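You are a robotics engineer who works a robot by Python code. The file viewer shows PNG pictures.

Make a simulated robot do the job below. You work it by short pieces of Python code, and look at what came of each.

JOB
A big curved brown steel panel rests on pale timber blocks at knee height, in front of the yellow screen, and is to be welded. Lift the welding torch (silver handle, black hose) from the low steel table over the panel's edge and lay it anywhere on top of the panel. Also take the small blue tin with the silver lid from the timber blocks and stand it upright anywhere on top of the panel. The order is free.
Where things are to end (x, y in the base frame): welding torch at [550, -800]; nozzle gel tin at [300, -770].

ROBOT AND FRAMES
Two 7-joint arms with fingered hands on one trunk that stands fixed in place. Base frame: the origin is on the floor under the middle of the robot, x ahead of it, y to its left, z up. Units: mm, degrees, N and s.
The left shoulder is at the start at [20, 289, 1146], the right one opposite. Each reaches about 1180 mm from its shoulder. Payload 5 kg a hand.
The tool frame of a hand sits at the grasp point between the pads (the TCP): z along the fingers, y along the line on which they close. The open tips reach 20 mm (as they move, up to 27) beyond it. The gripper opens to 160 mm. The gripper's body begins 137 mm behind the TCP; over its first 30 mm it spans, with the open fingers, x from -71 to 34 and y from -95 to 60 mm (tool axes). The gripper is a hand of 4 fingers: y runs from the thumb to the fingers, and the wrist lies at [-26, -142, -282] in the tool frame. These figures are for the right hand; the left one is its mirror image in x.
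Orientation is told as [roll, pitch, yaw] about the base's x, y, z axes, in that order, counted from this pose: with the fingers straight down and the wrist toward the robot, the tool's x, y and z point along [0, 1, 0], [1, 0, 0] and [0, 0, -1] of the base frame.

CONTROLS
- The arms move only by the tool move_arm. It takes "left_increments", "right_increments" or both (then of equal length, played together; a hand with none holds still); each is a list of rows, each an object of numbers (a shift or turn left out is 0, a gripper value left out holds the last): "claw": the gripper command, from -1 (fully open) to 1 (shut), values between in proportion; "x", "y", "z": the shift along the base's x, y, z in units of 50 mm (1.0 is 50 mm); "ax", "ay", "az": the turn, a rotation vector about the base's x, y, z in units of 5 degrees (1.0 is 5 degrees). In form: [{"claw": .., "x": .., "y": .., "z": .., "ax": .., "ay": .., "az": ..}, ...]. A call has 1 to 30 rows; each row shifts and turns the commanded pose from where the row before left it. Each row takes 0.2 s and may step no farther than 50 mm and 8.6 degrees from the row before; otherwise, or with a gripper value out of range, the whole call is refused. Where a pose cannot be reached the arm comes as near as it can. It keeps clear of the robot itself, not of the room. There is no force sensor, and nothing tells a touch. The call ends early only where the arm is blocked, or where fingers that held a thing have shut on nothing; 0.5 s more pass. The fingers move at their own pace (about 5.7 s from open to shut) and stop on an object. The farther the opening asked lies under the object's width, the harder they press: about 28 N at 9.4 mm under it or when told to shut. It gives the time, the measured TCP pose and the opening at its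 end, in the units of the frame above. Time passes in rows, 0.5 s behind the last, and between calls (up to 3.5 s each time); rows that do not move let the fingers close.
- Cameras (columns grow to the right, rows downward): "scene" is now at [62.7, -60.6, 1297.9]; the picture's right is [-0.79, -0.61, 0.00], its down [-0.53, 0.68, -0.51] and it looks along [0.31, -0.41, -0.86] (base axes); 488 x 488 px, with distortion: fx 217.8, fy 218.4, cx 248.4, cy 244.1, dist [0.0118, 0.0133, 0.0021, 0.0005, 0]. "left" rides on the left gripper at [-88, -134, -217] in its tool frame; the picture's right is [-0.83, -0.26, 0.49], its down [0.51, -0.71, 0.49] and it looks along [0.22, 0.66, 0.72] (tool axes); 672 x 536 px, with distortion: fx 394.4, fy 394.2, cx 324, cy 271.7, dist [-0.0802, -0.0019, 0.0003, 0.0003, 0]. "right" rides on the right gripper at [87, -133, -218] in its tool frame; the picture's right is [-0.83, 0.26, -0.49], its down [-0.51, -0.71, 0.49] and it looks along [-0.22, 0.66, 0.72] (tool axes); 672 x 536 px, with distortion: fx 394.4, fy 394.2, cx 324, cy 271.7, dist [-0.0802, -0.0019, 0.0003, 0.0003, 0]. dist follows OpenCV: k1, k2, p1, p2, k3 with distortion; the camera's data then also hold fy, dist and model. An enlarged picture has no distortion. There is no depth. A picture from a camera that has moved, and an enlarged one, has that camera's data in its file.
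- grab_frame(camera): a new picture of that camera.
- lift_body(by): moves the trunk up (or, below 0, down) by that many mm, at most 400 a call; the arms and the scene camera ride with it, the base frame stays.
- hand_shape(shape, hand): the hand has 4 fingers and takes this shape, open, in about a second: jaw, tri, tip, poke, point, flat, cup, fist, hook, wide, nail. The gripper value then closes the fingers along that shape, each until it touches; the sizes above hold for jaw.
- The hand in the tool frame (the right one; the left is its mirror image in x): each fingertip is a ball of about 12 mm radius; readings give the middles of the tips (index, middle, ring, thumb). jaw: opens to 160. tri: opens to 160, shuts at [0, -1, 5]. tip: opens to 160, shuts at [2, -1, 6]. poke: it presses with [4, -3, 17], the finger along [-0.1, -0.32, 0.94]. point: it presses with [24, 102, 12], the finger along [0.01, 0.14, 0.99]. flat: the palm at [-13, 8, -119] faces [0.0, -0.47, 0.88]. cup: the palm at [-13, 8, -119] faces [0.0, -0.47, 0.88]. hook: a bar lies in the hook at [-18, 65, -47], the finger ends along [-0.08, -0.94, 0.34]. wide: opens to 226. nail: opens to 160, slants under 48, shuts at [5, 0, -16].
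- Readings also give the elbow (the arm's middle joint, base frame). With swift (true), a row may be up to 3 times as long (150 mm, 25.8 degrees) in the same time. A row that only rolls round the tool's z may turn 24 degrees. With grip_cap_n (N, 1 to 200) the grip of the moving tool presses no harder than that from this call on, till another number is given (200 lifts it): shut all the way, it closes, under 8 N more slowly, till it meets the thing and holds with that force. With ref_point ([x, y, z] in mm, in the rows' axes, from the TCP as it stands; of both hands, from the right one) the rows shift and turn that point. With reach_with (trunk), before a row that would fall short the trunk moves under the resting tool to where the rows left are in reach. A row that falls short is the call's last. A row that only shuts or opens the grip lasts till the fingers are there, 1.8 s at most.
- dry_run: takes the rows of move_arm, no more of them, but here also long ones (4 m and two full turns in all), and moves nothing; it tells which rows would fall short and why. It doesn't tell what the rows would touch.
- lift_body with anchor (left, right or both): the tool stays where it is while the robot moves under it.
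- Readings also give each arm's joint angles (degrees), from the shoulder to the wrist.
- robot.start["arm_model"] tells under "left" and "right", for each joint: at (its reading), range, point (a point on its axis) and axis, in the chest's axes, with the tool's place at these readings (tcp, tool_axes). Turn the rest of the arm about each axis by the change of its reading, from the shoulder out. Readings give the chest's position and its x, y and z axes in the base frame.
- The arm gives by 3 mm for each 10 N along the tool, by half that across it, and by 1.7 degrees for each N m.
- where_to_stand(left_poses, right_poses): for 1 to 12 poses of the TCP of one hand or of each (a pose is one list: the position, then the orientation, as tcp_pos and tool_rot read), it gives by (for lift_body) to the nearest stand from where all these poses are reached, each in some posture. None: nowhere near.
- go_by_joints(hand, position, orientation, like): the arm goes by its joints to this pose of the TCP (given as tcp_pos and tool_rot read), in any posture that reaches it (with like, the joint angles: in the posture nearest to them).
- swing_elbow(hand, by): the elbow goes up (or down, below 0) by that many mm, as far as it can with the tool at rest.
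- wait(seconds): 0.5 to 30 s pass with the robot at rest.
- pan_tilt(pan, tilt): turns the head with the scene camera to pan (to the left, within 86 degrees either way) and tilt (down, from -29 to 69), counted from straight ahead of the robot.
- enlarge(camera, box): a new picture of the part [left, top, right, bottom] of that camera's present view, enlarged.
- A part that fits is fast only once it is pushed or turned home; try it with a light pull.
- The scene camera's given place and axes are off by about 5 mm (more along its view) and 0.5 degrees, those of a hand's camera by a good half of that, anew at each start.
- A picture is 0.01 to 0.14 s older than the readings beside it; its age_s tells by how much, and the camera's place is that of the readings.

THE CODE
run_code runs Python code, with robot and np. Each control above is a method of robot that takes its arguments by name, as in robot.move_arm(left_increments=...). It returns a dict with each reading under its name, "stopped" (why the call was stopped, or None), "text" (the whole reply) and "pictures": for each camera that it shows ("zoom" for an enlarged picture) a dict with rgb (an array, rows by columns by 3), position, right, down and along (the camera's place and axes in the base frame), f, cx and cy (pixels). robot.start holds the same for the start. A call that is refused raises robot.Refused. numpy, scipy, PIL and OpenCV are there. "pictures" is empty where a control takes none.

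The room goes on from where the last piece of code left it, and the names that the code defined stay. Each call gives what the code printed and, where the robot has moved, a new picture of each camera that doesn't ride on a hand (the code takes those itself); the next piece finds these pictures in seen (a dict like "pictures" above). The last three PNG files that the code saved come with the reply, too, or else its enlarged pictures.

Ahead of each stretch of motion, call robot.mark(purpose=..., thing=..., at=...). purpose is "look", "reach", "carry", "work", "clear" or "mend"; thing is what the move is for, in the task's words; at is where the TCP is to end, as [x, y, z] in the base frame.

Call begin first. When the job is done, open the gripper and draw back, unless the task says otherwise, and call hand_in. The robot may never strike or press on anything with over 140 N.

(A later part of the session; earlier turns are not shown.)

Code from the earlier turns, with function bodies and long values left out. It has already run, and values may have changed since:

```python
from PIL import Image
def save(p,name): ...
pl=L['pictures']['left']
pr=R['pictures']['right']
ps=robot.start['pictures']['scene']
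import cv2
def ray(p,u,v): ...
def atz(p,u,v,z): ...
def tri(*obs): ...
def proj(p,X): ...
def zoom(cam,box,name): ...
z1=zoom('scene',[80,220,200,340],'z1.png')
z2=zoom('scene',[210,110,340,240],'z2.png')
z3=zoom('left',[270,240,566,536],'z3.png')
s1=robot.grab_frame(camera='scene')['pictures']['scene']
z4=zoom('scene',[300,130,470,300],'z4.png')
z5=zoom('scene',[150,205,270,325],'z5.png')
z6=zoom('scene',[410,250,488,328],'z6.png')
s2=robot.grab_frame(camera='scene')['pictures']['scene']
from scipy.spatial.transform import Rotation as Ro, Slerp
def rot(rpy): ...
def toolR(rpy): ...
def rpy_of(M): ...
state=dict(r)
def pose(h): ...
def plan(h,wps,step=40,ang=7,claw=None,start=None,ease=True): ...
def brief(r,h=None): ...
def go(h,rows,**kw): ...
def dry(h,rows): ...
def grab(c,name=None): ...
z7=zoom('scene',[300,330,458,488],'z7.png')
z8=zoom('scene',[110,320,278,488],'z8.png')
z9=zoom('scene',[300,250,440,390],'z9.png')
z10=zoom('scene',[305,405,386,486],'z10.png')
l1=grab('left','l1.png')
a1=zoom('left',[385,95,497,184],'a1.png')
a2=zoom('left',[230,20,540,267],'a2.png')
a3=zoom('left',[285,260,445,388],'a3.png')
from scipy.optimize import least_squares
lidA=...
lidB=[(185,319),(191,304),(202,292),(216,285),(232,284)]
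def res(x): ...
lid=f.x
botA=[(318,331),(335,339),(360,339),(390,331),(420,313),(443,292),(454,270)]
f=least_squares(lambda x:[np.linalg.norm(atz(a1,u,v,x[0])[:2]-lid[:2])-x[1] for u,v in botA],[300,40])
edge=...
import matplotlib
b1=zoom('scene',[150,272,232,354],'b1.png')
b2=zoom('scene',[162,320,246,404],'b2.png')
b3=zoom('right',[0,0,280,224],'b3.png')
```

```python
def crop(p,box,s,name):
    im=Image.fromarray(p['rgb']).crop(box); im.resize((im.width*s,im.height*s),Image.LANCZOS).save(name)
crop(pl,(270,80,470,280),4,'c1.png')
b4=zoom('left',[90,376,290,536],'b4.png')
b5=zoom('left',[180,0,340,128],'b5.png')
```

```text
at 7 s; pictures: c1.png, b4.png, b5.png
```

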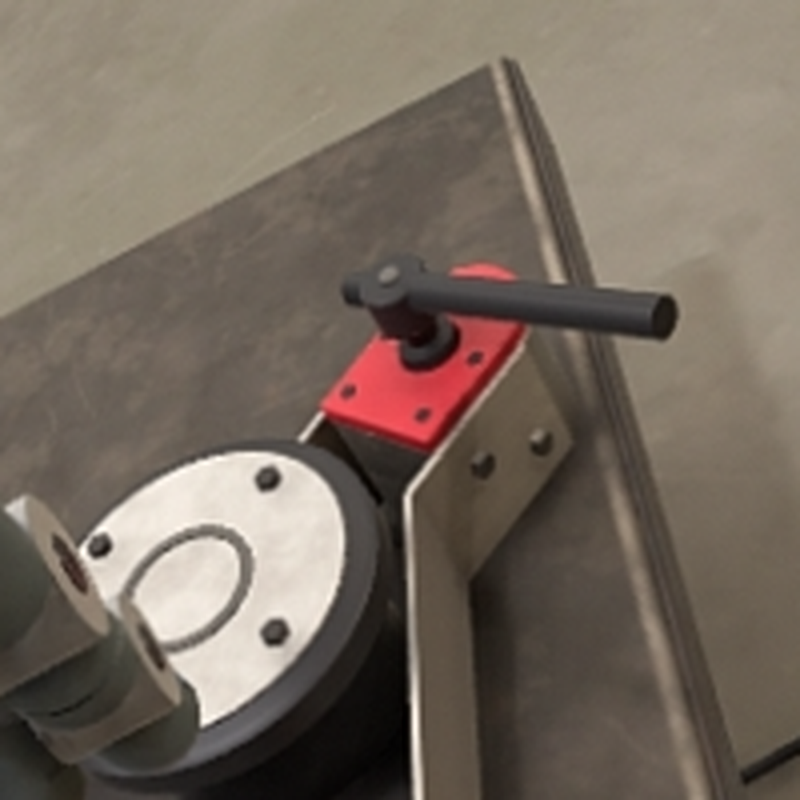

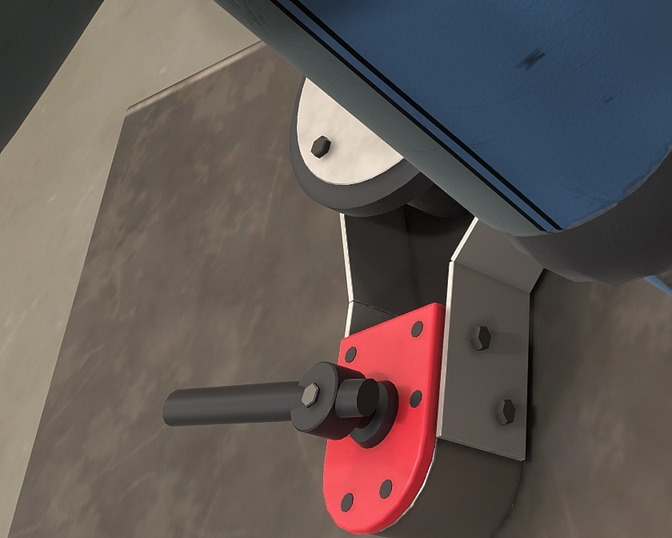

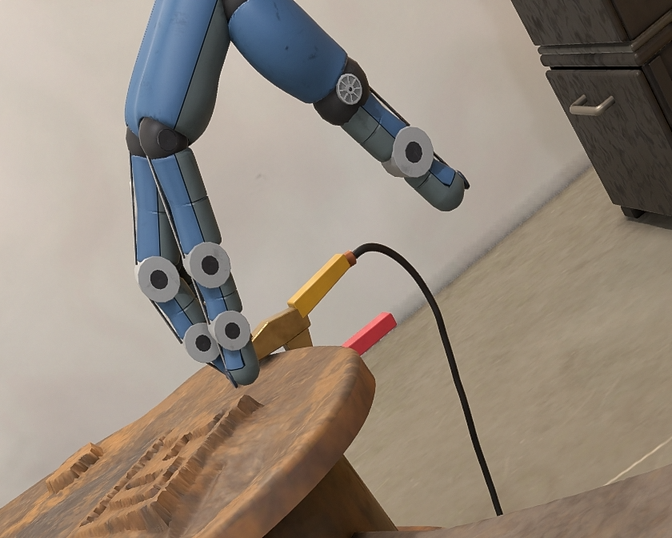

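```python
def h2(p,u,v): return (p,(u+.5)/2-.5,(v+.5)/2-.5)
def C1(u,v): return (pl,270+(u+.5)/4-.5,80+(v+.5)/4-.5)
for p in (ps,s1,s2,z1,z2,z4,z5,z6,z7,z8,z9,z10,b1,b2): p['cam']='scene'
for p in (pl,l1,z3,a1,a2,a3,b4,b5): p['cam']='left'
for p in (pr,b3): p['cam']='right'
T={'lev1':[(z1,136,119),(z3,212,139),(z5,212,68),h2(b1,505,710),h2(b2,352,145),(z8,237,43)],
'lev2':[h2(b1,667,120),C1(388,274),(b3,426,157)],
'd1':[h2(b1,503,269),C1(267,478),(b3,295,129)],'d2':[h2(b1,484,413),C1(274,631),(b3,197,139)],
'd3':[h2(b1,307,285),C1(99,545),(b3,220,58),(b4,320,146)],'d4':[h2(b1,275,432),(b3,115,62)],
's1':[h2(b1,694,317),C1(483,465),(b3,373,247)],'s2':[h2(b1,746,313),C1(542,442),(b3,406,278)],
'r1':[h2(b2,356,314),(z3,239,206),(a3,110,272),(z1,169,167)],'r2':[h2(b2,425,287),(z3,267,190),(a3,91,238),(z1,191,151)],
'r3':[h2(b2,295,248),(z3,208,177),(a3,56,344),(z1,136,159)],
'r4':[h2(b2,406,128),(z3,245,114),(b3,67,233)],'r5':[h2(b2,438,195),(z3,265,144),(b3,31,257)],
'k1':[h2(b2,236,397),(z3,211,228),(a3,167,437),(z1,144,211)],'k2':[h2(b2,258,481),(z3,225,265),(a3,231,384),(z1,166,230)],
'k3':[h2(b2,529,463),(z3,338,259),(a3,216,177)],'k4':[h2(b2,490,486),(z3,322,272),(a3,233,190)],
'tip':[h2(b2,929,65),(z3,505,23),(b3,357,479)],
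'thumbdisc':[(b5,413,152),(z9,229,208),(z4,217,204),(z2,202,201)],
'thumbwheel':[(b5,348,89),(z9,223,162),(z4,222,165),(z2,187,153)],
'idxdisc':[(b5,233,330),(z9,104,115),(z4,127,128),(z2,71,146)],
}
cal={c:np.zeros(6) for c in('scene','left','right')}
def cor(p,cal_=None):
    c=(cal_ or cal)[p['cam']]; M=np.stack([p['right'],p['down'],p['along']],1); M2=M@Ro.from_rotvec(np.radians(c[:3])).as_matrix()
    q=dict(p); q['right'],q['down'],q['along']=M2.T; q['position']=np.array(p['position'])+M@c[3:]; return q
def BA(T,verbose=True):
    names=list(T); X0=np.array([tri(*T[n])[0] for n in names])
    ob=[]
    for i,n in enumerate(names):
        for p,u,v in T[n]:
            o,d=ray(p,u,v); M=np.stack([p['right'],p['down'],p['along']],1); ob.append((i,p['cam'],o,M,np.linalg.solve(M,d)))
    cams=['scene','left','right']
    def f(x):
        X=x[18:].reshape(-1,3); out=[]
        Rm={c:Ro.from_rotvec(np.radians(x[6*k:6*k+3])).as_matrix() for k,c in enumerate(cams)}
        for i,c,o,M,dc in ob:
            k=cams.index(c); d=M@Rm[c]@dc; d/=np.linalg.norm(d); w=X[i]-o-M@x[6*k+3:6*k+6]; out+=list((w-d*(w@d))/1.0)
        out+=list(x[:6]/np.array([.4,.4,.4,4,4,6]))+list(x[6:12]/np.array([.25,.25,.25,2.5,2.5,3.5]))+list(x[12:18]/np.array([.25,.25,.25,2.5,2.5,3.5]))
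        return np.array(out)
    s=least_squares(f,np.concatenate([np.zeros(18),X0.ravel()]),loss='soft_l1',f_scale=2)
    for k,c in enumerate(cams): cal[c]=s.x[6*k:6*k+6]; print(c,cal[c].round(2))
    if verbose:
        for n in names: print(n,ctri(*T[n]),tri(*T[n])[1])
def ctri(*obs): return tri(*[(cor(p),u,v) for p,u,v in obs])
def catz(p,u,v,z): return atz(cor(p),u,v,z)
BA(T)
print('blob',ctri((a1,79,341),(z10,185,82)),ctri((a1,95,298),(z10,205,97)),ctri((a1,256,205),(z10,268,238)),ctri((a1,218,215),(z10,268,238)))
print('timber corner',ctri((a1,365,385),(z10,108,345)))
def res(x):
    return [np.linalg.norm(catz(p,u,v,x[2])[:2]-x[:2])-x[3] for p,pts in((a1,lidA),(z10,lidB)) for u,v in pts]
for z0 in (300,340,380):
    c0=catz(a1,347,197,z0)
    f=least_squares(res,[c0[0],c0[1],z0,40]);print(f.x.round(1),np.round(f.fun,1))
```

```text
scene [ 0.16 -0.04 -0.62  1.87 -2.63 10.78]
left [-0.03  0.07  0.01  1.73 -1.49  1.61]
right [ 0.11  0.21 -0.15  0.59 -0.79  2.03]
lev1 (array([833.2, -79.8, 438.9]), [1.3, 0.7, 0.5, 0.9, 0.9, 3.8]) [6.3, 1.6, 4.7, 4.6, 4.7, 2.5]
lev2 (array([1155.1, -226.8,  437.9]), [0.2, 0.1, 0.1]) [3.4, 3.3, 0.1]
d1 (array([1102.5, -129.8,  417.1]), [0.1, 0.1, 0.0]) [3.0, 3.2, 0.5]
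d2 (array([1012.1, -103.4,  418.3]), [0.4, 0.5, 0.2]) [3.3, 3.6, 1.0]
d3 (array([1128.4,  -40.2,  417.3]), [0.3, 0.7, 0.1, 0.7]) [4.7, 2.3, 1.7, 3.0]
d4 (array([1038.8,  -13.5,  417.4]), [0.3, 0.3]) [1.3, 1.3]
s1 (array([1098.8, -218.7,  353.3]), [0.4, 0.5, 0.1]) [3.6, 3.6, 0.3]
s2 (array([1115.2, -249.4,  329.3]), [0.4, 0.6, 0.1]) [4.1, 4.3, 0.4]
r1 (array([794.1, -66.8, 386.9]), [0.4, 0.4, 0.4, 1.1]) [7.7, 3.3, 3.1, 4.7]
r2 (array([795. , -94.9, 385.8]), [0.3, 0.3, 0.5, 0.6]) [7.1, 2.9, 4.0, 2.8]
r3 (array([833.8, -49.7, 386.2]), [0.1, 0.3, 0.1, 0.4]) [7.1, 3.0, 3.1, 3.8]
r4 (array([ 872.3, -104.4,  388.2]), [0.0, 0.1, 0.2]) [3.1, 3.5, 1.6]
r5 (array([ 833.9, -109.8,  388.5]), [0.2, 0.2, 0.2]) [3.3, 3.8, 1.8]
k1 (array([820.6, -14.9, 323.2]), [0.3, 0.7, 0.5, 0.4]) [7.6, 4.3, 3.9, 3.6]
k2 (array([779.7, -16.8, 324.5]), [0.2, 0.0, 0.4, 0.6]) [7.5, 3.9, 4.1, 3.2]
k3 (array([ 730.7, -118.2,  345.7]), [0.2, 0.1, 0.2]) [7.3, 2.9, 5.4]
k4 (array([ 726.5, -101.6,  346.9]), [0.1, 0.1, 0.0]) [7.2, 3.0, 5.2]
tip (array([ 872.9, -349.4,  306.2]), [1.0, 0.2, 0.9]) [3.9, 4.5, 0.7]
thumbdisc (array([ 440.9, -639.7,  746.3]), [0.2, 0.3, 0.7, 0.4]) [8.0, 8.1, 4.4, 2.2]
thumbwheel (array([ 456.9, -629.9,  798.3]), [0.7, 0.5, 0.4, 0.6]) [8.3, 8.2, 4.1, 2.1]
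idxdisc (array([ 608.1, -631.4,  735.7]), [1.0, 0.9, 0.5, 1.3]) [6.0, 8.4, 4.6, 4.0]
blob (array([ 338.8, -528.4,  305.7]), [1.0, 1.0]) (array([ 322.9, -526.2,  322.2]), [0.1, 0.1]) (array([ 245.2, -501.9,  327.2]), [8.4, 8.4]) (array([ 253. , -508.8,  325.9]), [1.0, 1.0])
timber corner (array([ 260. , -411.4,  258.1]), [1.9, 1.9])
[ 210.9 -460.4  318.6   39.1] [-0.6 -0.8  0.5  1.2  1.3  0.7 -0.9 -1.6 -1.1 -0.   1.1  1.3  0.7 -0.3
 -0.6  0.1  0.3 -0.1 -0.4 -0.9]
[ 210.9 -460.4  318.6   39.1] [-0.6 -0.8  0.5  1.2  1.3  0.7 -0.9 -1.6 -1.1 -0.   1.1  1.3  0.7 -0.3
 -0.6  0.1  0.3 -0.1 -0.4 -0.9]
[ 210.9 -460.4  318.6   39.1] [-0.6 -0.8  0.5  1.2  1.3  0.7 -0.9 -1.6 -1.1 -0.   1.1  1.3  0.7 -0.3
 -0.6  0.1  0.3 -0.1 -0.4 -0.9]
at 7 s; pictures: none, as the robot has not moved
```

```python
lid=f.x.copy()
f=least_squares(lambda x:[np.linalg.norm(catz(a1,u,v,x[0])[:2]-lid[:2])-x[1] for u,v in botA],[300,40]);print('tin bottom',f.x,f.fun.round(1))
b6=zoom('right',[0,280,320,536],'b6.png'); b6['cam']='right'
b7=zoom('left',[250,80,410,208],'b7.png'); b7['cam']='left'
def ortho(p,z,xr,yr,s=1.0,c=True):
    xs=np.arange(xr[1],xr[0],-s); ys=np.arange(yr[1],yr[0],-s)
    Xg,Yg=np.meshgrid(xs,ys,indexing='ij'); P=np.stack([Xg.ravel(),Yg.ravel(),np.full(Xg.size,z)],1)
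    uv=proj(cor(p) if c else p,P).reshape(len(xs),len(ys),2).astype(np.float32)
    return cv2.remap(p['rgb'],uv[...,0],uv[...,1],cv2.INTER_LINEAR)
def hp(im):
    g=im.astype(np.float32); return cv2.GaussianBlur(g,(0,0),1.2)-cv2.GaussianBlur(g,(0,0),7)
def sweep(pa,pb,x,y,w=40,zs=np.arange(320,420,2.)):
    sc=[]
    for z in zs:
        A=hp(ortho(pa,z,(x-w,x+w),(y-w,y+w),2));B=hp(ortho(pb,z,(x-w,x+w),(y-w,y+w),2))
        sc.append((A*B).sum()/np.sqrt((A*A).sum()*(B*B).sum()+1e-9))
    i=int(np.argmax(sc)); return float(zs[i]),round(float(sc[i]),2)
for x,y in [(300,-620),(300,-700),(300,-770),(400,-650),(400,-770),(480,-700),(550,-700),(550,-800),(480,-880),(600,-900),(680,-800)]:
    print(x,y,sweep(z7,b7,x,y),sweep(z7,a2,x,y),sweep(z9,b7,x,y),sweep(z9,b6,x,y))
```

```text
tin bottom [261.20892487  36.02708366] [ 0.4  0.4  0.3  0.6 -0.8 -0.6 -0.4]
300 -620 (356.0, 0.75) (356.0, 0.74) (384.0, 0.13) (320.0, 0.0)
300 -700 (356.0, 0.83) (356.0, 0.83) (354.0, 0.15) (320.0, 0.0)
300 -770 (356.0, 0.68) (356.0, 0.66) (382.0, 0.07) (320.0, 0.0)
400 -650 (356.0, 0.79) (358.0, 0.79) (404.0, 0.26) (344.0, 0.31)
400 -770 (356.0, 0.78) (356.0, 0.76) (356.0, 0.77) (320.0, 0.05)
480 -700 (356.0, 0.6) (356.0, 0.59) (356.0, 0.59) (368.0, 0.94)
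550 -700 (356.0, 0.69) (356.0, 0.68) (356.0, 0.67) (368.0, 0.95)
550 -800 (356.0, 0.49) (356.0, 0.43) (356.0, 0.48) (400.0, 0.15)
480 -880 (356.0, 0.79) (356.0, 0.79) (356.0, 0.8) (394.0, 0.47)
600 -900 (358.0, 0.18) (360.0, 0.13) (354.0, 0.76) (320.0, 0.28)
680 -800 (348.0, 0.11) (348.0, 0.1) (356.0, 0.51) (340.0, 0.29)
at 7 s; pictures: b6.png, b7.png
```

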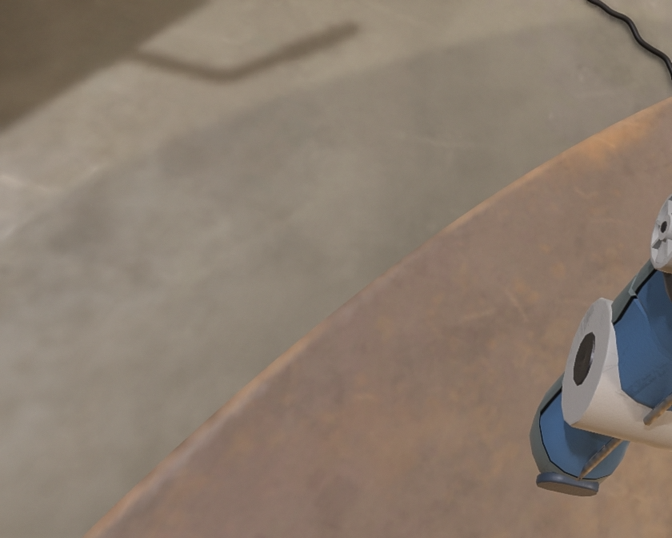

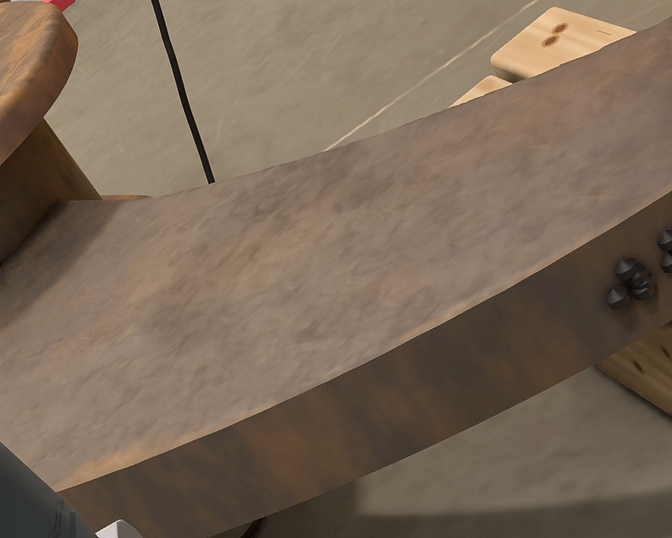

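```python
def match(pa,pb,x,y,z,w=40):
    A=hp(ortho(pa,z,(x-w,x+w),(y-w,y+w),1));B=hp(ortho(pb,z,(x-w-15,x+w+15),(y-w-15,y+w+15),1))
    A=cv2.GaussianBlur(A,(0,0),1.5);B=cv2.GaussianBlur(B,(0,0),1.5)
    m=cv2.matchTemplate(B,A,cv2.TM_CCOEFF_NORMED); i,j=np.unravel_index(m.argmax(),m.shape)
    X=[x-(i-15),y-(j-15),z]; uv=proj(cor(pb),X)[0]; return (pb,uv[0],uv[1]),round(float(m.max()),2),(i-15,j-15)
for x,y in [(480,-700),(550,-700),(620,-730)]:
    t=[(z9,*proj(cor(z9),[x,y,356])[0])]
    for pb in (b7,b6):
        o,s,d=match(z9,pb,x,y,356);print(x,y,s,d)
        if s>.4:t.append(o)
    if len(t)>1:T[f'p{x}']=t
for x,y in [(300,-620),(300,-700),(400,-770),(480,-880)]:
    o,s,d=match(z7,b7,x,y,356);print(x,y,s,d)
    if s>.4:T[f'q{x}{y}']=[(z7,*proj(cor(z7),[x,y,356])[0]),o]
T['blob1']=[(a1,79,341),(z10,185,82)];T['blob2']=[(a1,95,298),(z10,205,97)]
BA(T,False)
for n in T:
    if n[0] in 'pqb': print(n,ctri(*T[n]))
f=least_squares(res,lid);lid=f.x.copy();print(lid)
def grid(im,xr,yr,s=1.0,st=100):
    im=im.copy()
    for x in range(int(np.ceil(xr[0]/st))*st,xr[1]+1,st):
        v=int((xr[1]-x)/s);cv2.line(im,(0,v),(im.shape[1],v),(0,255,255),1);cv2.putText(im,str(x),(2,v-2),0,.4,(255,255,0),1)
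    for y in range(int(np.ceil(yr[0]/st))*st,yr[1]+1,st):
        u=int((yr[1]-y)/s);cv2.line(im,(u,0),(u,im.shape[0]),(0,255,255),1);cv2.putText(im,str(y),(u+2,12),0,.4,(255,255,0),1)
    return im
xr,yr=(0,1000),(-1300,-350)
Image.fromarray(grid(ortho(s2,356,xr,yr),xr,yr)).save('o1.png')
xr,yr=(0,450),(-800,-350)
Image.fromarray(grid(ortho(a2,356,xr,yr,.5),xr,yr,.5,50)).save('o2.png')
xr,yr=(500,950),(-400,200)
Image.fromarray(grid(ortho(z8,325,xr,yr,.6),xr,yr,.6,50)).save('o3.png')
print([catz(a1,u,v,356).round() for u,v in edge['a1'][1]])
print('timber',[catz(a1,u,v,261).round() for u,v in [(365,385),(497,280),(240,328),(505,240),(637,135),(552,105)]])
```

```text
480 -700 0.64 (np.int64(0), np.int64(1))
480 -700 0.9 (np.int64(2), np.int64(-5))
550 -700 0.71 (np.int64(0), np.int64(1))
550 -700 0.94 (np.int64(2), np.int64(-5))
620 -730 0.55 (np.int64(1), np.int64(0))
620 -730 0.85 (np.int64(2), np.int64(-5))
300 -620 0.85 (np.int64(0), np.int64(1))
300 -700 0.86 (np.int64(0), np.int64(1))
400 -770 0.82 (np.int64(0), np.int64(0))
480 -880 0.78 (np.int64(0), np.int64(-1))
scene [ 0.18 -0.02 -0.6   1.69 -2.03 10.7 ]
left [ 0.06  0.08  0.05  1.8  -0.6   1.1 ]
right [ 0.15  0.2  -0.32  3.28 -0.53  1.67]
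p480 (array([ 478.8, -698.2,  358.1]), [0.2, 0.3, 0.4])
p550 (array([ 548.7, -698.1,  358.2]), [0.3, 0.3, 0.4])
p620 (array([ 618.2, -727.7,  358.4]), [0.5, 0.5, 0.3])
q300-620 (array([ 299.4, -618.7,  357.7]), [0.0, 0.0])
q300-700 (array([ 299.3, -698.4,  357.9]), [0.0, 0.0])
q400-770 (array([ 399. , -768.4,  357.6]), [0.1, 0.1])
q480-880 (array([ 478.8, -878.3,  357.4]), [0.3, 0.3])
blob1 (array([ 338.1, -527.3,  307. ]), [0.8, 0.8])
blob2 (array([ 322.3, -525.1,  323.4]), [0.1, 0.1])
[ 210.35262317 -458.79476143  319.95773473   39.12363374]
[array([ 359., -538.,  356.]), array([ 305., -521.,  356.]), array([ 251., -509.,  356.]), array([ 194., -503.,  356.]), array([ 136., -498.,  356.])]
timber [array([ 259., -406.,  261.]), array([ 178., -408.,  261.]), array([ 264., -514.,  261.]), array([ 157., -431.,  261.]), array([  75., -433.,  261.]), array([  74., -500.,  261.])]
at 7 s; pictures: o1.png, o2.png, o3.png
```

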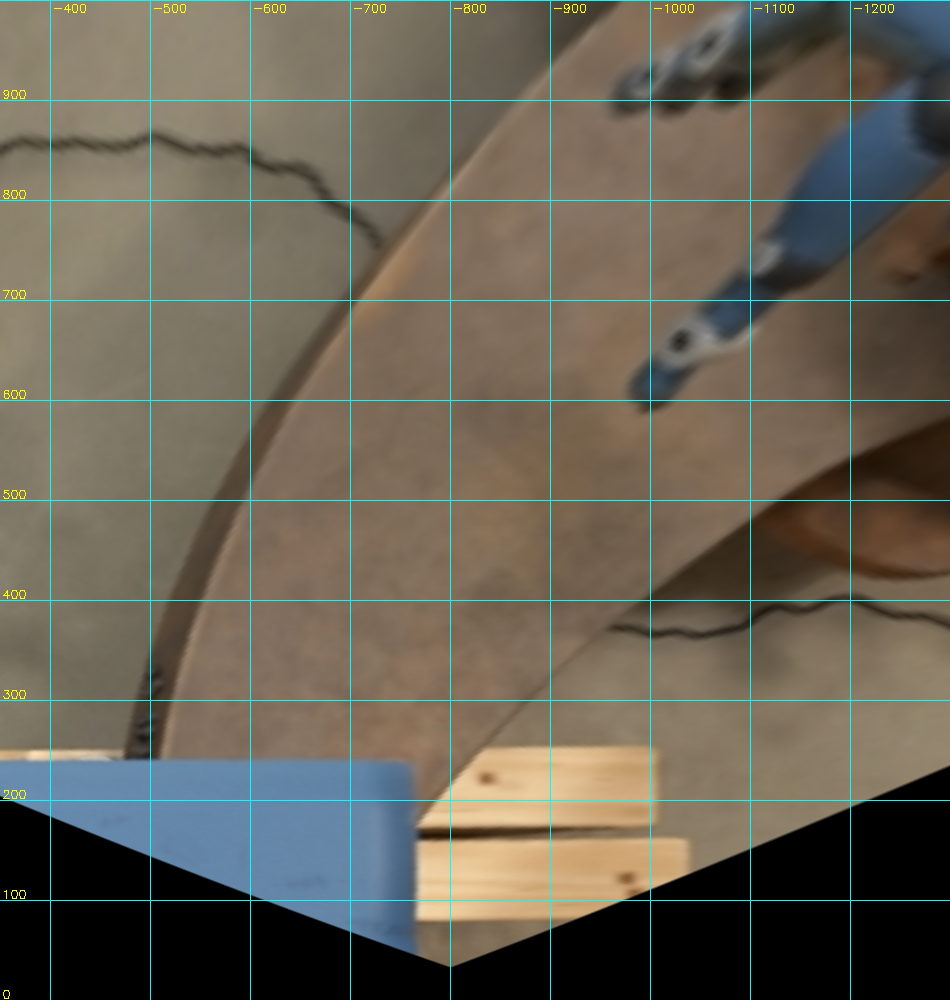

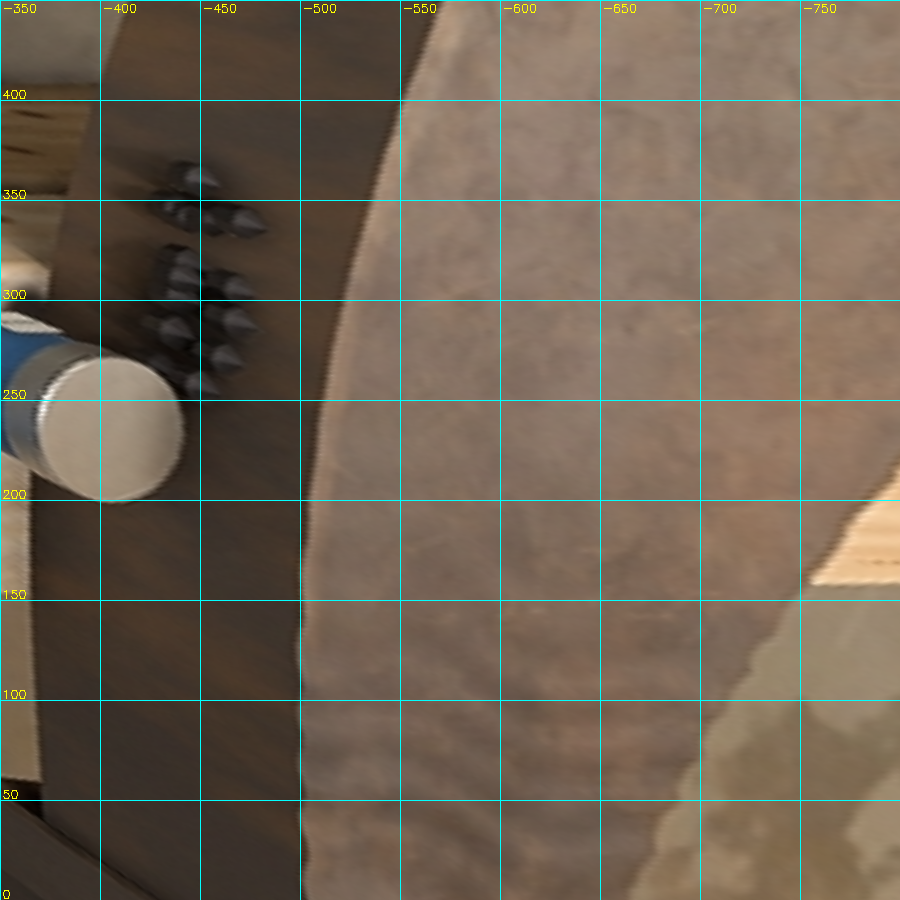

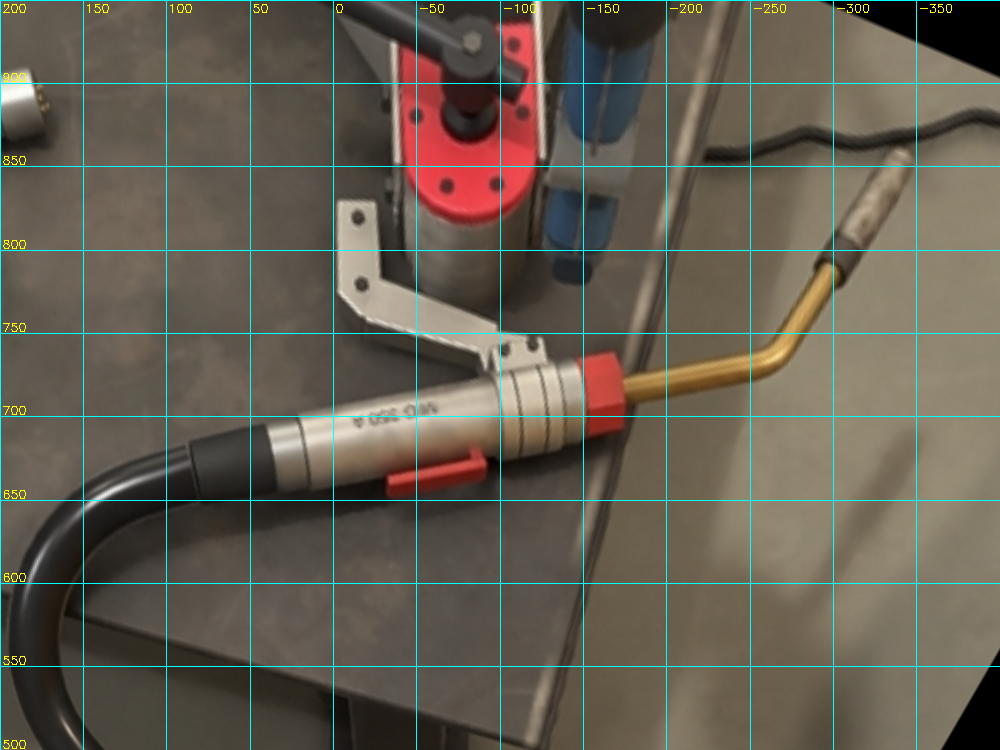

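```python
robot.mark(purpose='reach',thing='nozzle gel tin',at=[210,-455,295])
r=robot.hand_shape(shape='tri',hand='right'); state.update(r); brief(r,'right'); print(r['right_fingertips'])
def claw(w): return 1-2*w/160
def long(h,wps,start=None):
    p,o=start or pose(h); rows=[]
    for q,w in wps:
        d=np.array(q,float)-p; a=np.degrees((rot(w)*rot(o).inv()).as_rotvec()); p,o=np.array(q,float),w
        rows.append({k:float(v) for k,v in dict(x=d[0]/50,y=d[1]/50,z=d[2]/50,ax=a[0]/5,ay=a[1]/5,az=a[2]/5).items()})
    return rows
dry('right',long('right',[((210,-455,420),(0,0,5)),((210,-455,293),(0,0,5)),((210,-450,430),(0,0,5)),((300,-766,430),(0,0,5)),((300,-766,389),(0,0,5)),((300,-766,480),(0,0,5)),((680,0,450),(0,0,11)),((680,0,320),(0,0,11)),((660,0,480),(0,0,11)),((540,-740,480),(0,0,11)),((540,-740,378),(0,0,11))]))
c1=zoom('left',[180,0,340,128],'c1.png'); c2=zoom('scene',[315,240,405,330],'c2.png')
```

```text
right [522.0, -651.3, 720.6] [0.0, 0.1, -0.1] w 157.7 q [126.1, 20.9, -42.2, 111.4, -67.0, 47.4, 38.0] elbow [365.8, -471.0, 1366.5]
clock 8.0 stopped None chest [9.2, -1.5, 1145.4]
[[15.0, 91.4, 4.8], [-15.9, 91.5, 6.5], [-45.1, -11.2, -78.8], [0.5, -92.7, 3.9]]
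11 every row is in reach
right fingertips at the last pose, as now bent (base frame): [[626.0, -707.0, 375.0], [633.0, -737.0, 374.0], [536.0, -786.0, 459.0], [448.0, -757.0, 377.0]]
at 8 s; pictures: scene, c1.png, c2.png
```

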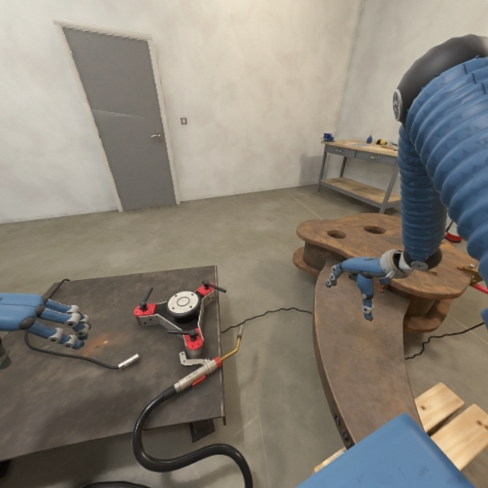

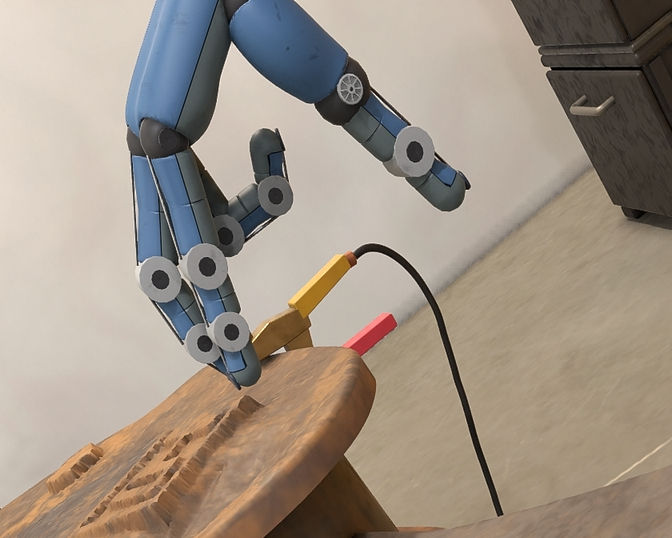

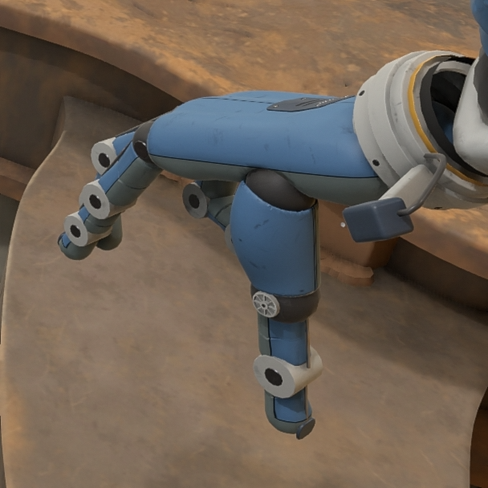

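```python
c1['cam']='left';c2['cam']='scene'
p,o=pose('right');M=toolR(o)
for n,t in {'ringPIP':[(c1,225,235),(c2,195,201)],'idxPIP':[(c1,207,267),(c2,94,201)],'idxDIP':[(c1,231,332),(c2,76,229)],'midPIP':[(c1,160,280),(c2,104,160)],'thumbIP':[(c1,413,152),(c2,273,377)]}.items():
    X,e=ctri(*t);print(n,(M.T@(X-p)).round(1),e)
print('tips proj',proj(cor(c1),[p+M@np.array(t) for t in state['right_fingertips']]).round())
print('tips proj',proj(cor(c2),[p+M@np.array(t) for t in state['right_fingertips']]).round())
for u,v in [(537,50),(535,150),(524,195),(519,220)]:
    oo,d=ray(cor(l1),u,v); t=-(oo[:2]@d[:2])/(d[:2]@d[:2]); X=oo+t*d; print('trunk r',np.linalg.norm(X[:2]).round(),X.round())
o=(-20,0,6);M=toolR(o);G=np.array([210.3,-458,291])-M[:,2]*5;print(G)
for n,t in {'ringPIP outer':(-66,45,-40),'ringDIP':(-62,0,-45),'mid tip':(-28,65,6),'midPIP':(-34,90,-45),'thumb':(-14,-66,4),'thumbIP':(-16,-65,-26),'cam':(110,-133,-218),'wrist':(-26,-142,-282)}.items(): print(n,(G+M@np.array(t)).round())
```

```text
ringPIP [-44.6  47.9 -52.7] [0.1, 0.1]
idxPIP [ 27.2  74.1 -55.3] [0.3, 0.3]
idxDIP [ 23.   86.7 -16.7] [0.6, 0.6]
midPIP [ -6.3 103.1 -62.4] [0.1, 0.1]
thumbIP [ 12.7 -82.8 -26.6] [0.7, 0.7]
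tips proj [[244. 363.]
 [239. 358.]
 [267. 142.]
 [447. 186.]]
tips proj [[ 75. 245.]
 [105. 236.]
 [271. 222.]
 [285. 414.]]
trunk r 182.0 [ 142. -115.  550.]
trunk r 226.0 [ 184. -132.  337.]
trunk r 272.0 [ 229. -146.  230.]
trunk r 298.0 [ 256. -151.  163.]
[ 210.1212458  -456.29926739  295.6984631 ]
ringPIP outer [ 260. -500.  356.]
ringDIP [ 215. -499.  359.]
mid tip [ 278. -478.  300.]
midPIP [ 301. -463.  350.]
thumb [ 146. -478.  297.]
thumbIP [ 146. -469.  326.]
cam [  59. -293.  463.]
wrist [  61. -400.  570.]
at 8 s; pictures: none, as the robot has not moved
```

```python
oT=(-20,0,6); GT=np.array([210.2,-456.5,295.5])
rows=plan('right',[(GT+[15,-5,150],(-18,0,5.5)),(GT+[0,0,80],oT)],claw=claw(106))
robot.mark(purpose='reach',thing='nozzle gel tin',at=GT.tolist())
r=go('right',rows);print(r['right_fingertips'])
r1=grab('right','r1.png');r1['cam']='right'
d1=zoom('left',[370,40,530,168],'d1.png');d1['cam']='left'
```

```text
right [211.2, -455.7, 376.6] [-20.0, 0.0, 6.4] w 106.6 q [61.6, 20.8, -1.3, 117.1, -8.0, 96.1, -24.4] elbow [374.5, -448.1, 917.3]
clock 12.3 stopped None chest [7.4, 0.9, 1145.7]
[[15.3, 65.2, 6.3], [-16.5, 65.9, 6.0], [-45.4, -10.5, -86.9], [0.3, -66.8, 5.1]]
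at 12 s; pictures: scene, r1.png, d1.png
```

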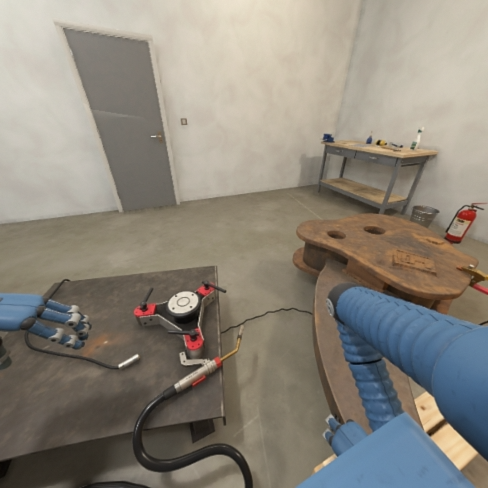

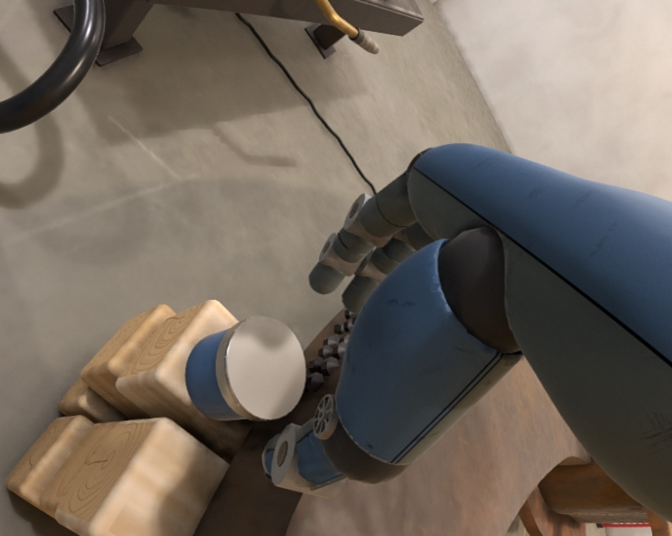

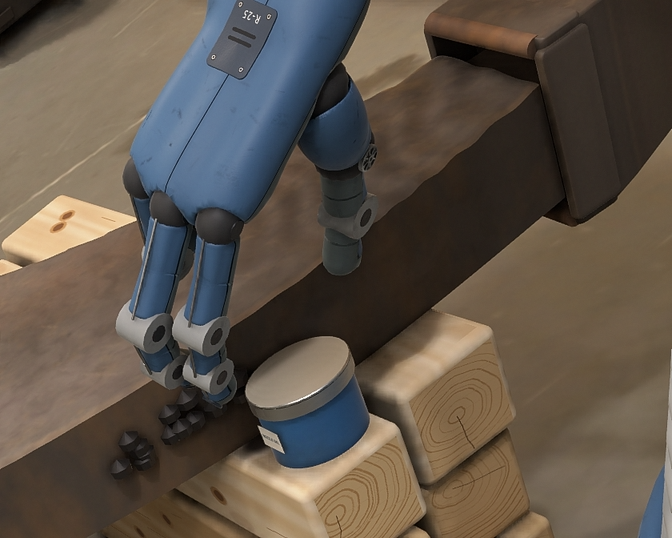

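```python
d2=zoom('right',[170,290,370,450],'d2.png');d2['cam']='right'
def circ(c,r,z,n=40): 
    a=np.linspace(0,2*np.pi,n,endpoint=False); return np.stack([c[0]+r*np.cos(a),c[1]+r*np.sin(a),np.full(n,z)],1)
def over(p,pts,name,s=1):
    im=cv2.resize(p['rgb'],None,fx=s,fy=s,interpolation=cv2.INTER_CUBIC)
    for u,v in proj(cor(p),pts): cv2.circle(im,(int(round((u+.5)*s-.5)),int(round((v+.5)*s-.5))),2,(0,255,0),-1)
    Image.fromarray(im).save(name)
p,o=pose('right');M=toolR(o)
tips=np.array([p+M@np.array(t) for t in state['right_fingertips']])
pts=np.vstack([circ(lid,39.1,320),circ(lid,36,262),tips,[[338.1,-527.3,307],[322.3,-525.1,323.4]]])
over(d2,pts,'d2o.png');over(d1,pts,'d1o.png')
```

```text
at 12 s; pictures: d2.png, d2o.png, d1o.png
```

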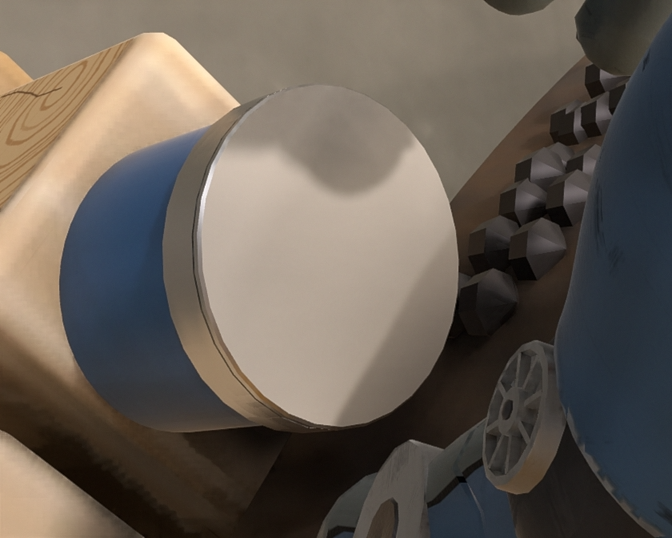

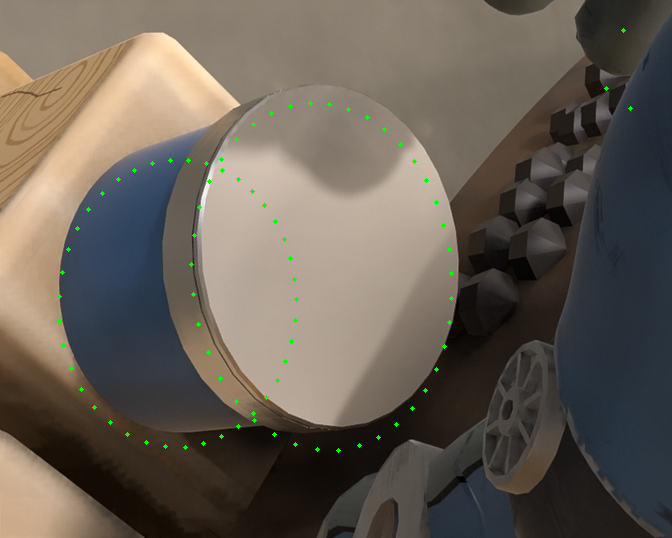

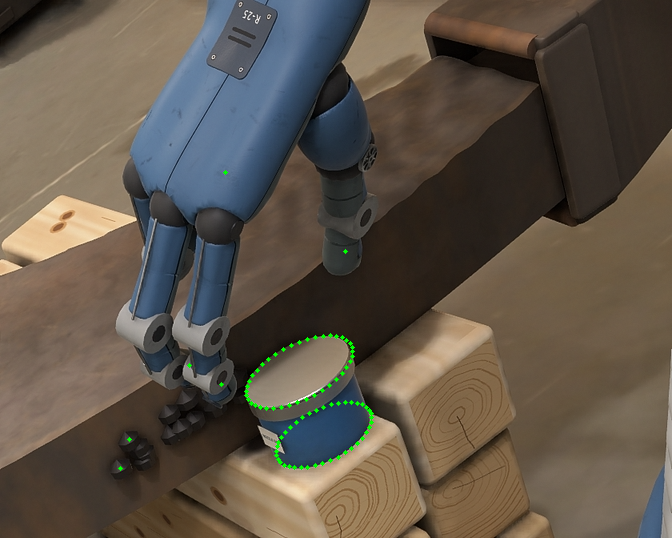

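```python
def ballover(p,cs,name,rad=12):
    im=p['rgb'].copy();q=cor(p)
    for c in cs:
        d=c-q['position'];D=np.linalg.norm(d);d/=D;e1=np.cross(d,[0,0,1]);e1/=np.linalg.norm(e1);e2=np.cross(d,e1)
        a=np.linspace(0,2*np.pi,24,endpoint=False)
        for u,v in proj(q,c+rad*(np.outer(np.cos(a),e1)+np.outer(np.sin(a),e2))): cv2.circle(im,(int(round(u)),int(round(v))),1,(0,255,0),-1)
    Image.fromarray(im).save(name)
d3=zoom('right',[290,235,402,324],'d3.png');d3['cam']='right';ballover(d3,tips,'d3.png')
d4=zoom('left',[385,70,497,159],'d4.png');d4['cam']='left';ballover(d4,tips,'d4.png')
d5=zoom('right',[300,0,440,112],'d5.png');d5['cam']='right';over(d5,[ctri(*T['tip'])[0]],'d5.png')
print(proj(cor(d3),tips),proj(cor(d4),tips))
lidC=[(203,260),(207,200),(222,150),(250,110),(285,90),(320,85),(365,96),(405,125),(438,175),(456,235),(457,295),(443,350),(415,395),(375,420),(335,426),(290,414),(250,382),(218,325)]
for z in (316,320,324):
    f=least_squares(lambda x:[np.linalg.norm(catz(d2,u,v,z)[:2]-x[:2])-x[2] for u,v in lidC],[210,-460,39]);print(z,f.x.round(1),np.abs(f.fun).max().round(1))
    f=least_squares(lambda x:[np.linalg.norm(atz(d2,u,v,z)[:2]-x[:2])-x[2] for u,v in lidC],[210,-460,39]);print(' raw',f.x.round(1))
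    f=least_squares(lambda x:[np.linalg.norm(catz(a1,u,v,z)[:2]-x[:2])-x[2] for u,v in lidA],[210,-460,39]);print(' left',f.x.round(1))
```

```text
[[ 196.11144109  271.71280031]
 [ 397.70454691  387.61975515]
 [1082.91983202  752.04419748]
 [ -32.20680099 1358.88125931]] [[231.96897748 364.31976558]
 [185.18751889 335.99301002]
 [237.85495431  53.86146078]
 [413.31318801 169.7020261 ]]
316 [ 218.4 -460.6   39.9] 0.8
 raw [ 213.  -456.3   39.4]
 left [ 207.6 -465.    39.4]
320 [ 215.8 -458.2   39.3] 0.7
 raw [ 210.4 -453.8   38.8]
 left [ 210.4 -458.8   39.2]
324 [ 213.2 -455.8   38.6] 0.7
 raw [ 207.9 -451.4   38.1]
 left [ 213.3 -452.5   38.9]
at 12 s; pictures: d3.png, d4.png, d5.png
```

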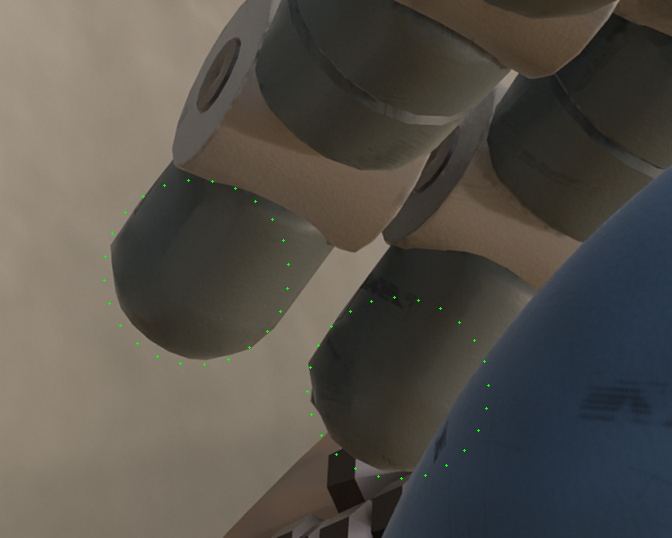

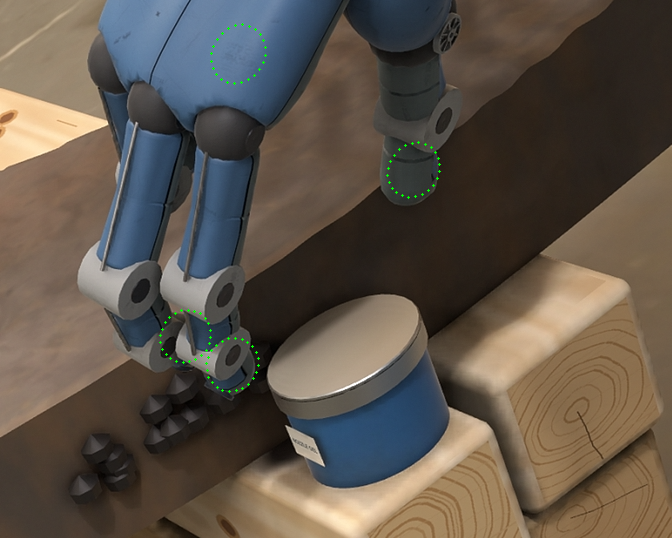

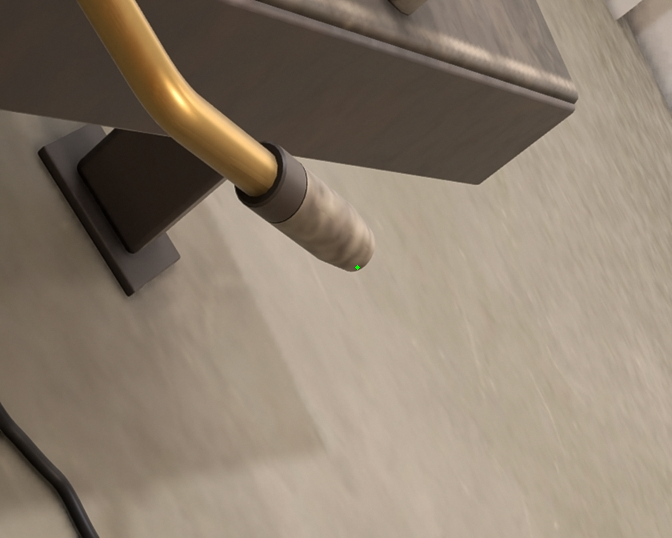

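```python
GT=np.array([213.5,-455,297.5])
robot.mark(purpose='reach',thing='nozzle gel tin',at=GT.tolist())
rows=plan('right',[(GT+[0,0,45],oT),(GT,oT)],step=20,claw=claw(106))
r=go('right',rows)
if r['stopped'] is None and np.linalg.norm(np.array(r['right_tcp_pos'])-GT)<4:
    r=go('right',[{'claw':1.0}],grip_cap_n=20);print(r['right_fingertips'])
e1=zoom('right',[200,230,440,422],'e1.png');e1['cam']='right'
e2=zoom('left',[385,80,497,169],'e2.png');e2['cam']='left'
```

```text
right [211.6, -455.0, 298.7] [-20.0, 0.2, 5.8] w 106.6 q [54.4, 19.0, 2.0, 104.0, -5.8, 89.7, -23.5] elbow [344.1, -433.7, 871.3]
clock 13.9 stopped None chest [7.4, 1.0, 1145.7]
right [211.5, -455.3, 298.6] [-20.0, 0.2, 5.9] w 62.3 q [54.4, 19.1, 2.0, 104.0, -5.9, 89.7, -23.5] elbow [344.0, -436.0, 871.9]
clock 16.5 stopped None chest [7.4, 0.9, 1145.6]
[[14.7, 42.9, 6.0], [-15.5, 39.9, 6.5], [-44.7, -11.5, -96.3], [-0.5, -48.6, 4.7]]
at 16 s; pictures: scene, e1.png, e2.png
```

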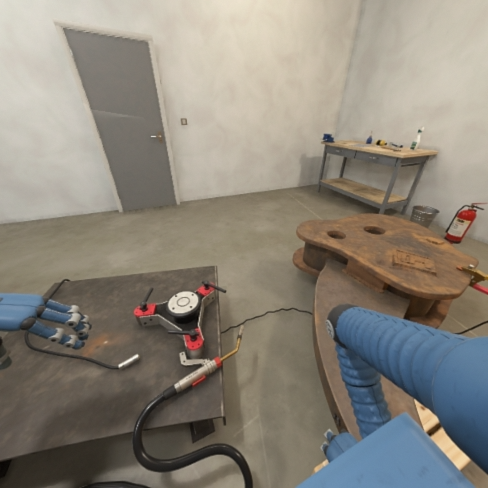

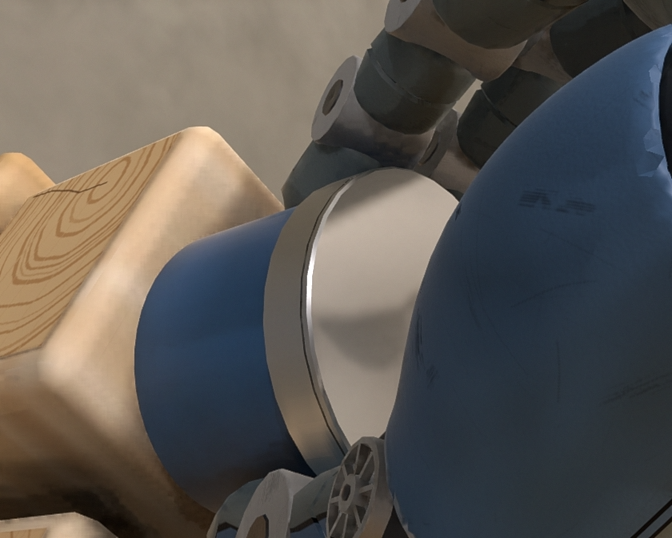

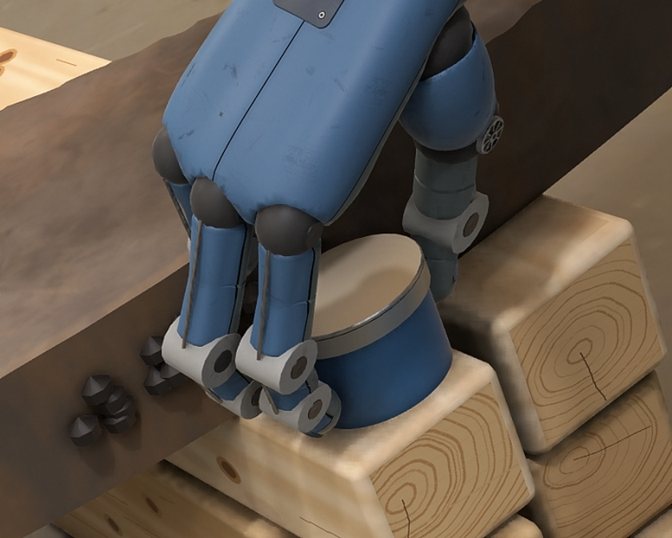

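```python
p,o=pose('right'); gripT=(p.copy(),o.copy())
robot.mark(purpose='carry',thing='nozzle gel tin',at=[300,-768,395])
rows=plan('right',[(p+[0,3,25],o),(p+[0,6,100],o),((222,-485,440),o),((285,-715,440),o),((300,-768,413),o)],step=26)
r=go('right',rows);print(r['right_fingertips'])
e3=zoom('right',[200,230,440,422],'e3.png');e3['cam']='right'
uv=proj(cor(l1),[300,-768,400])[0];print(uv)
e4=zoom('left',[int(uv[0])-56,int(uv[1])-45,int(uv[0])+56,int(uv[1])+44],'e4.png');e4['cam']='left'
e5=zoom('scene',[350,340,440,430],'e5.png');e5['cam']='scene'
```

```text
right [301.1, -768.1, 413.4] [-19.9, 0.1, 5.6] w 62.0 q [73.9, 35.1, -26.6, 95.0, -31.9, 73.5, -1.2] elbow [352.9, -560.5, 1018.1]
clock 21.4 stopped None chest [7.7, -2.2, 1143.5]
[[14.7, 42.9, 6.0], [-15.3, 40.3, 5.5], [-44.2, -7.1, -103.4], [0.0, -47.4, 5.5]]
[361.74619307 101.01817232]
at 21 s; pictures: scene, e3.png, e4.png, e5.png
```

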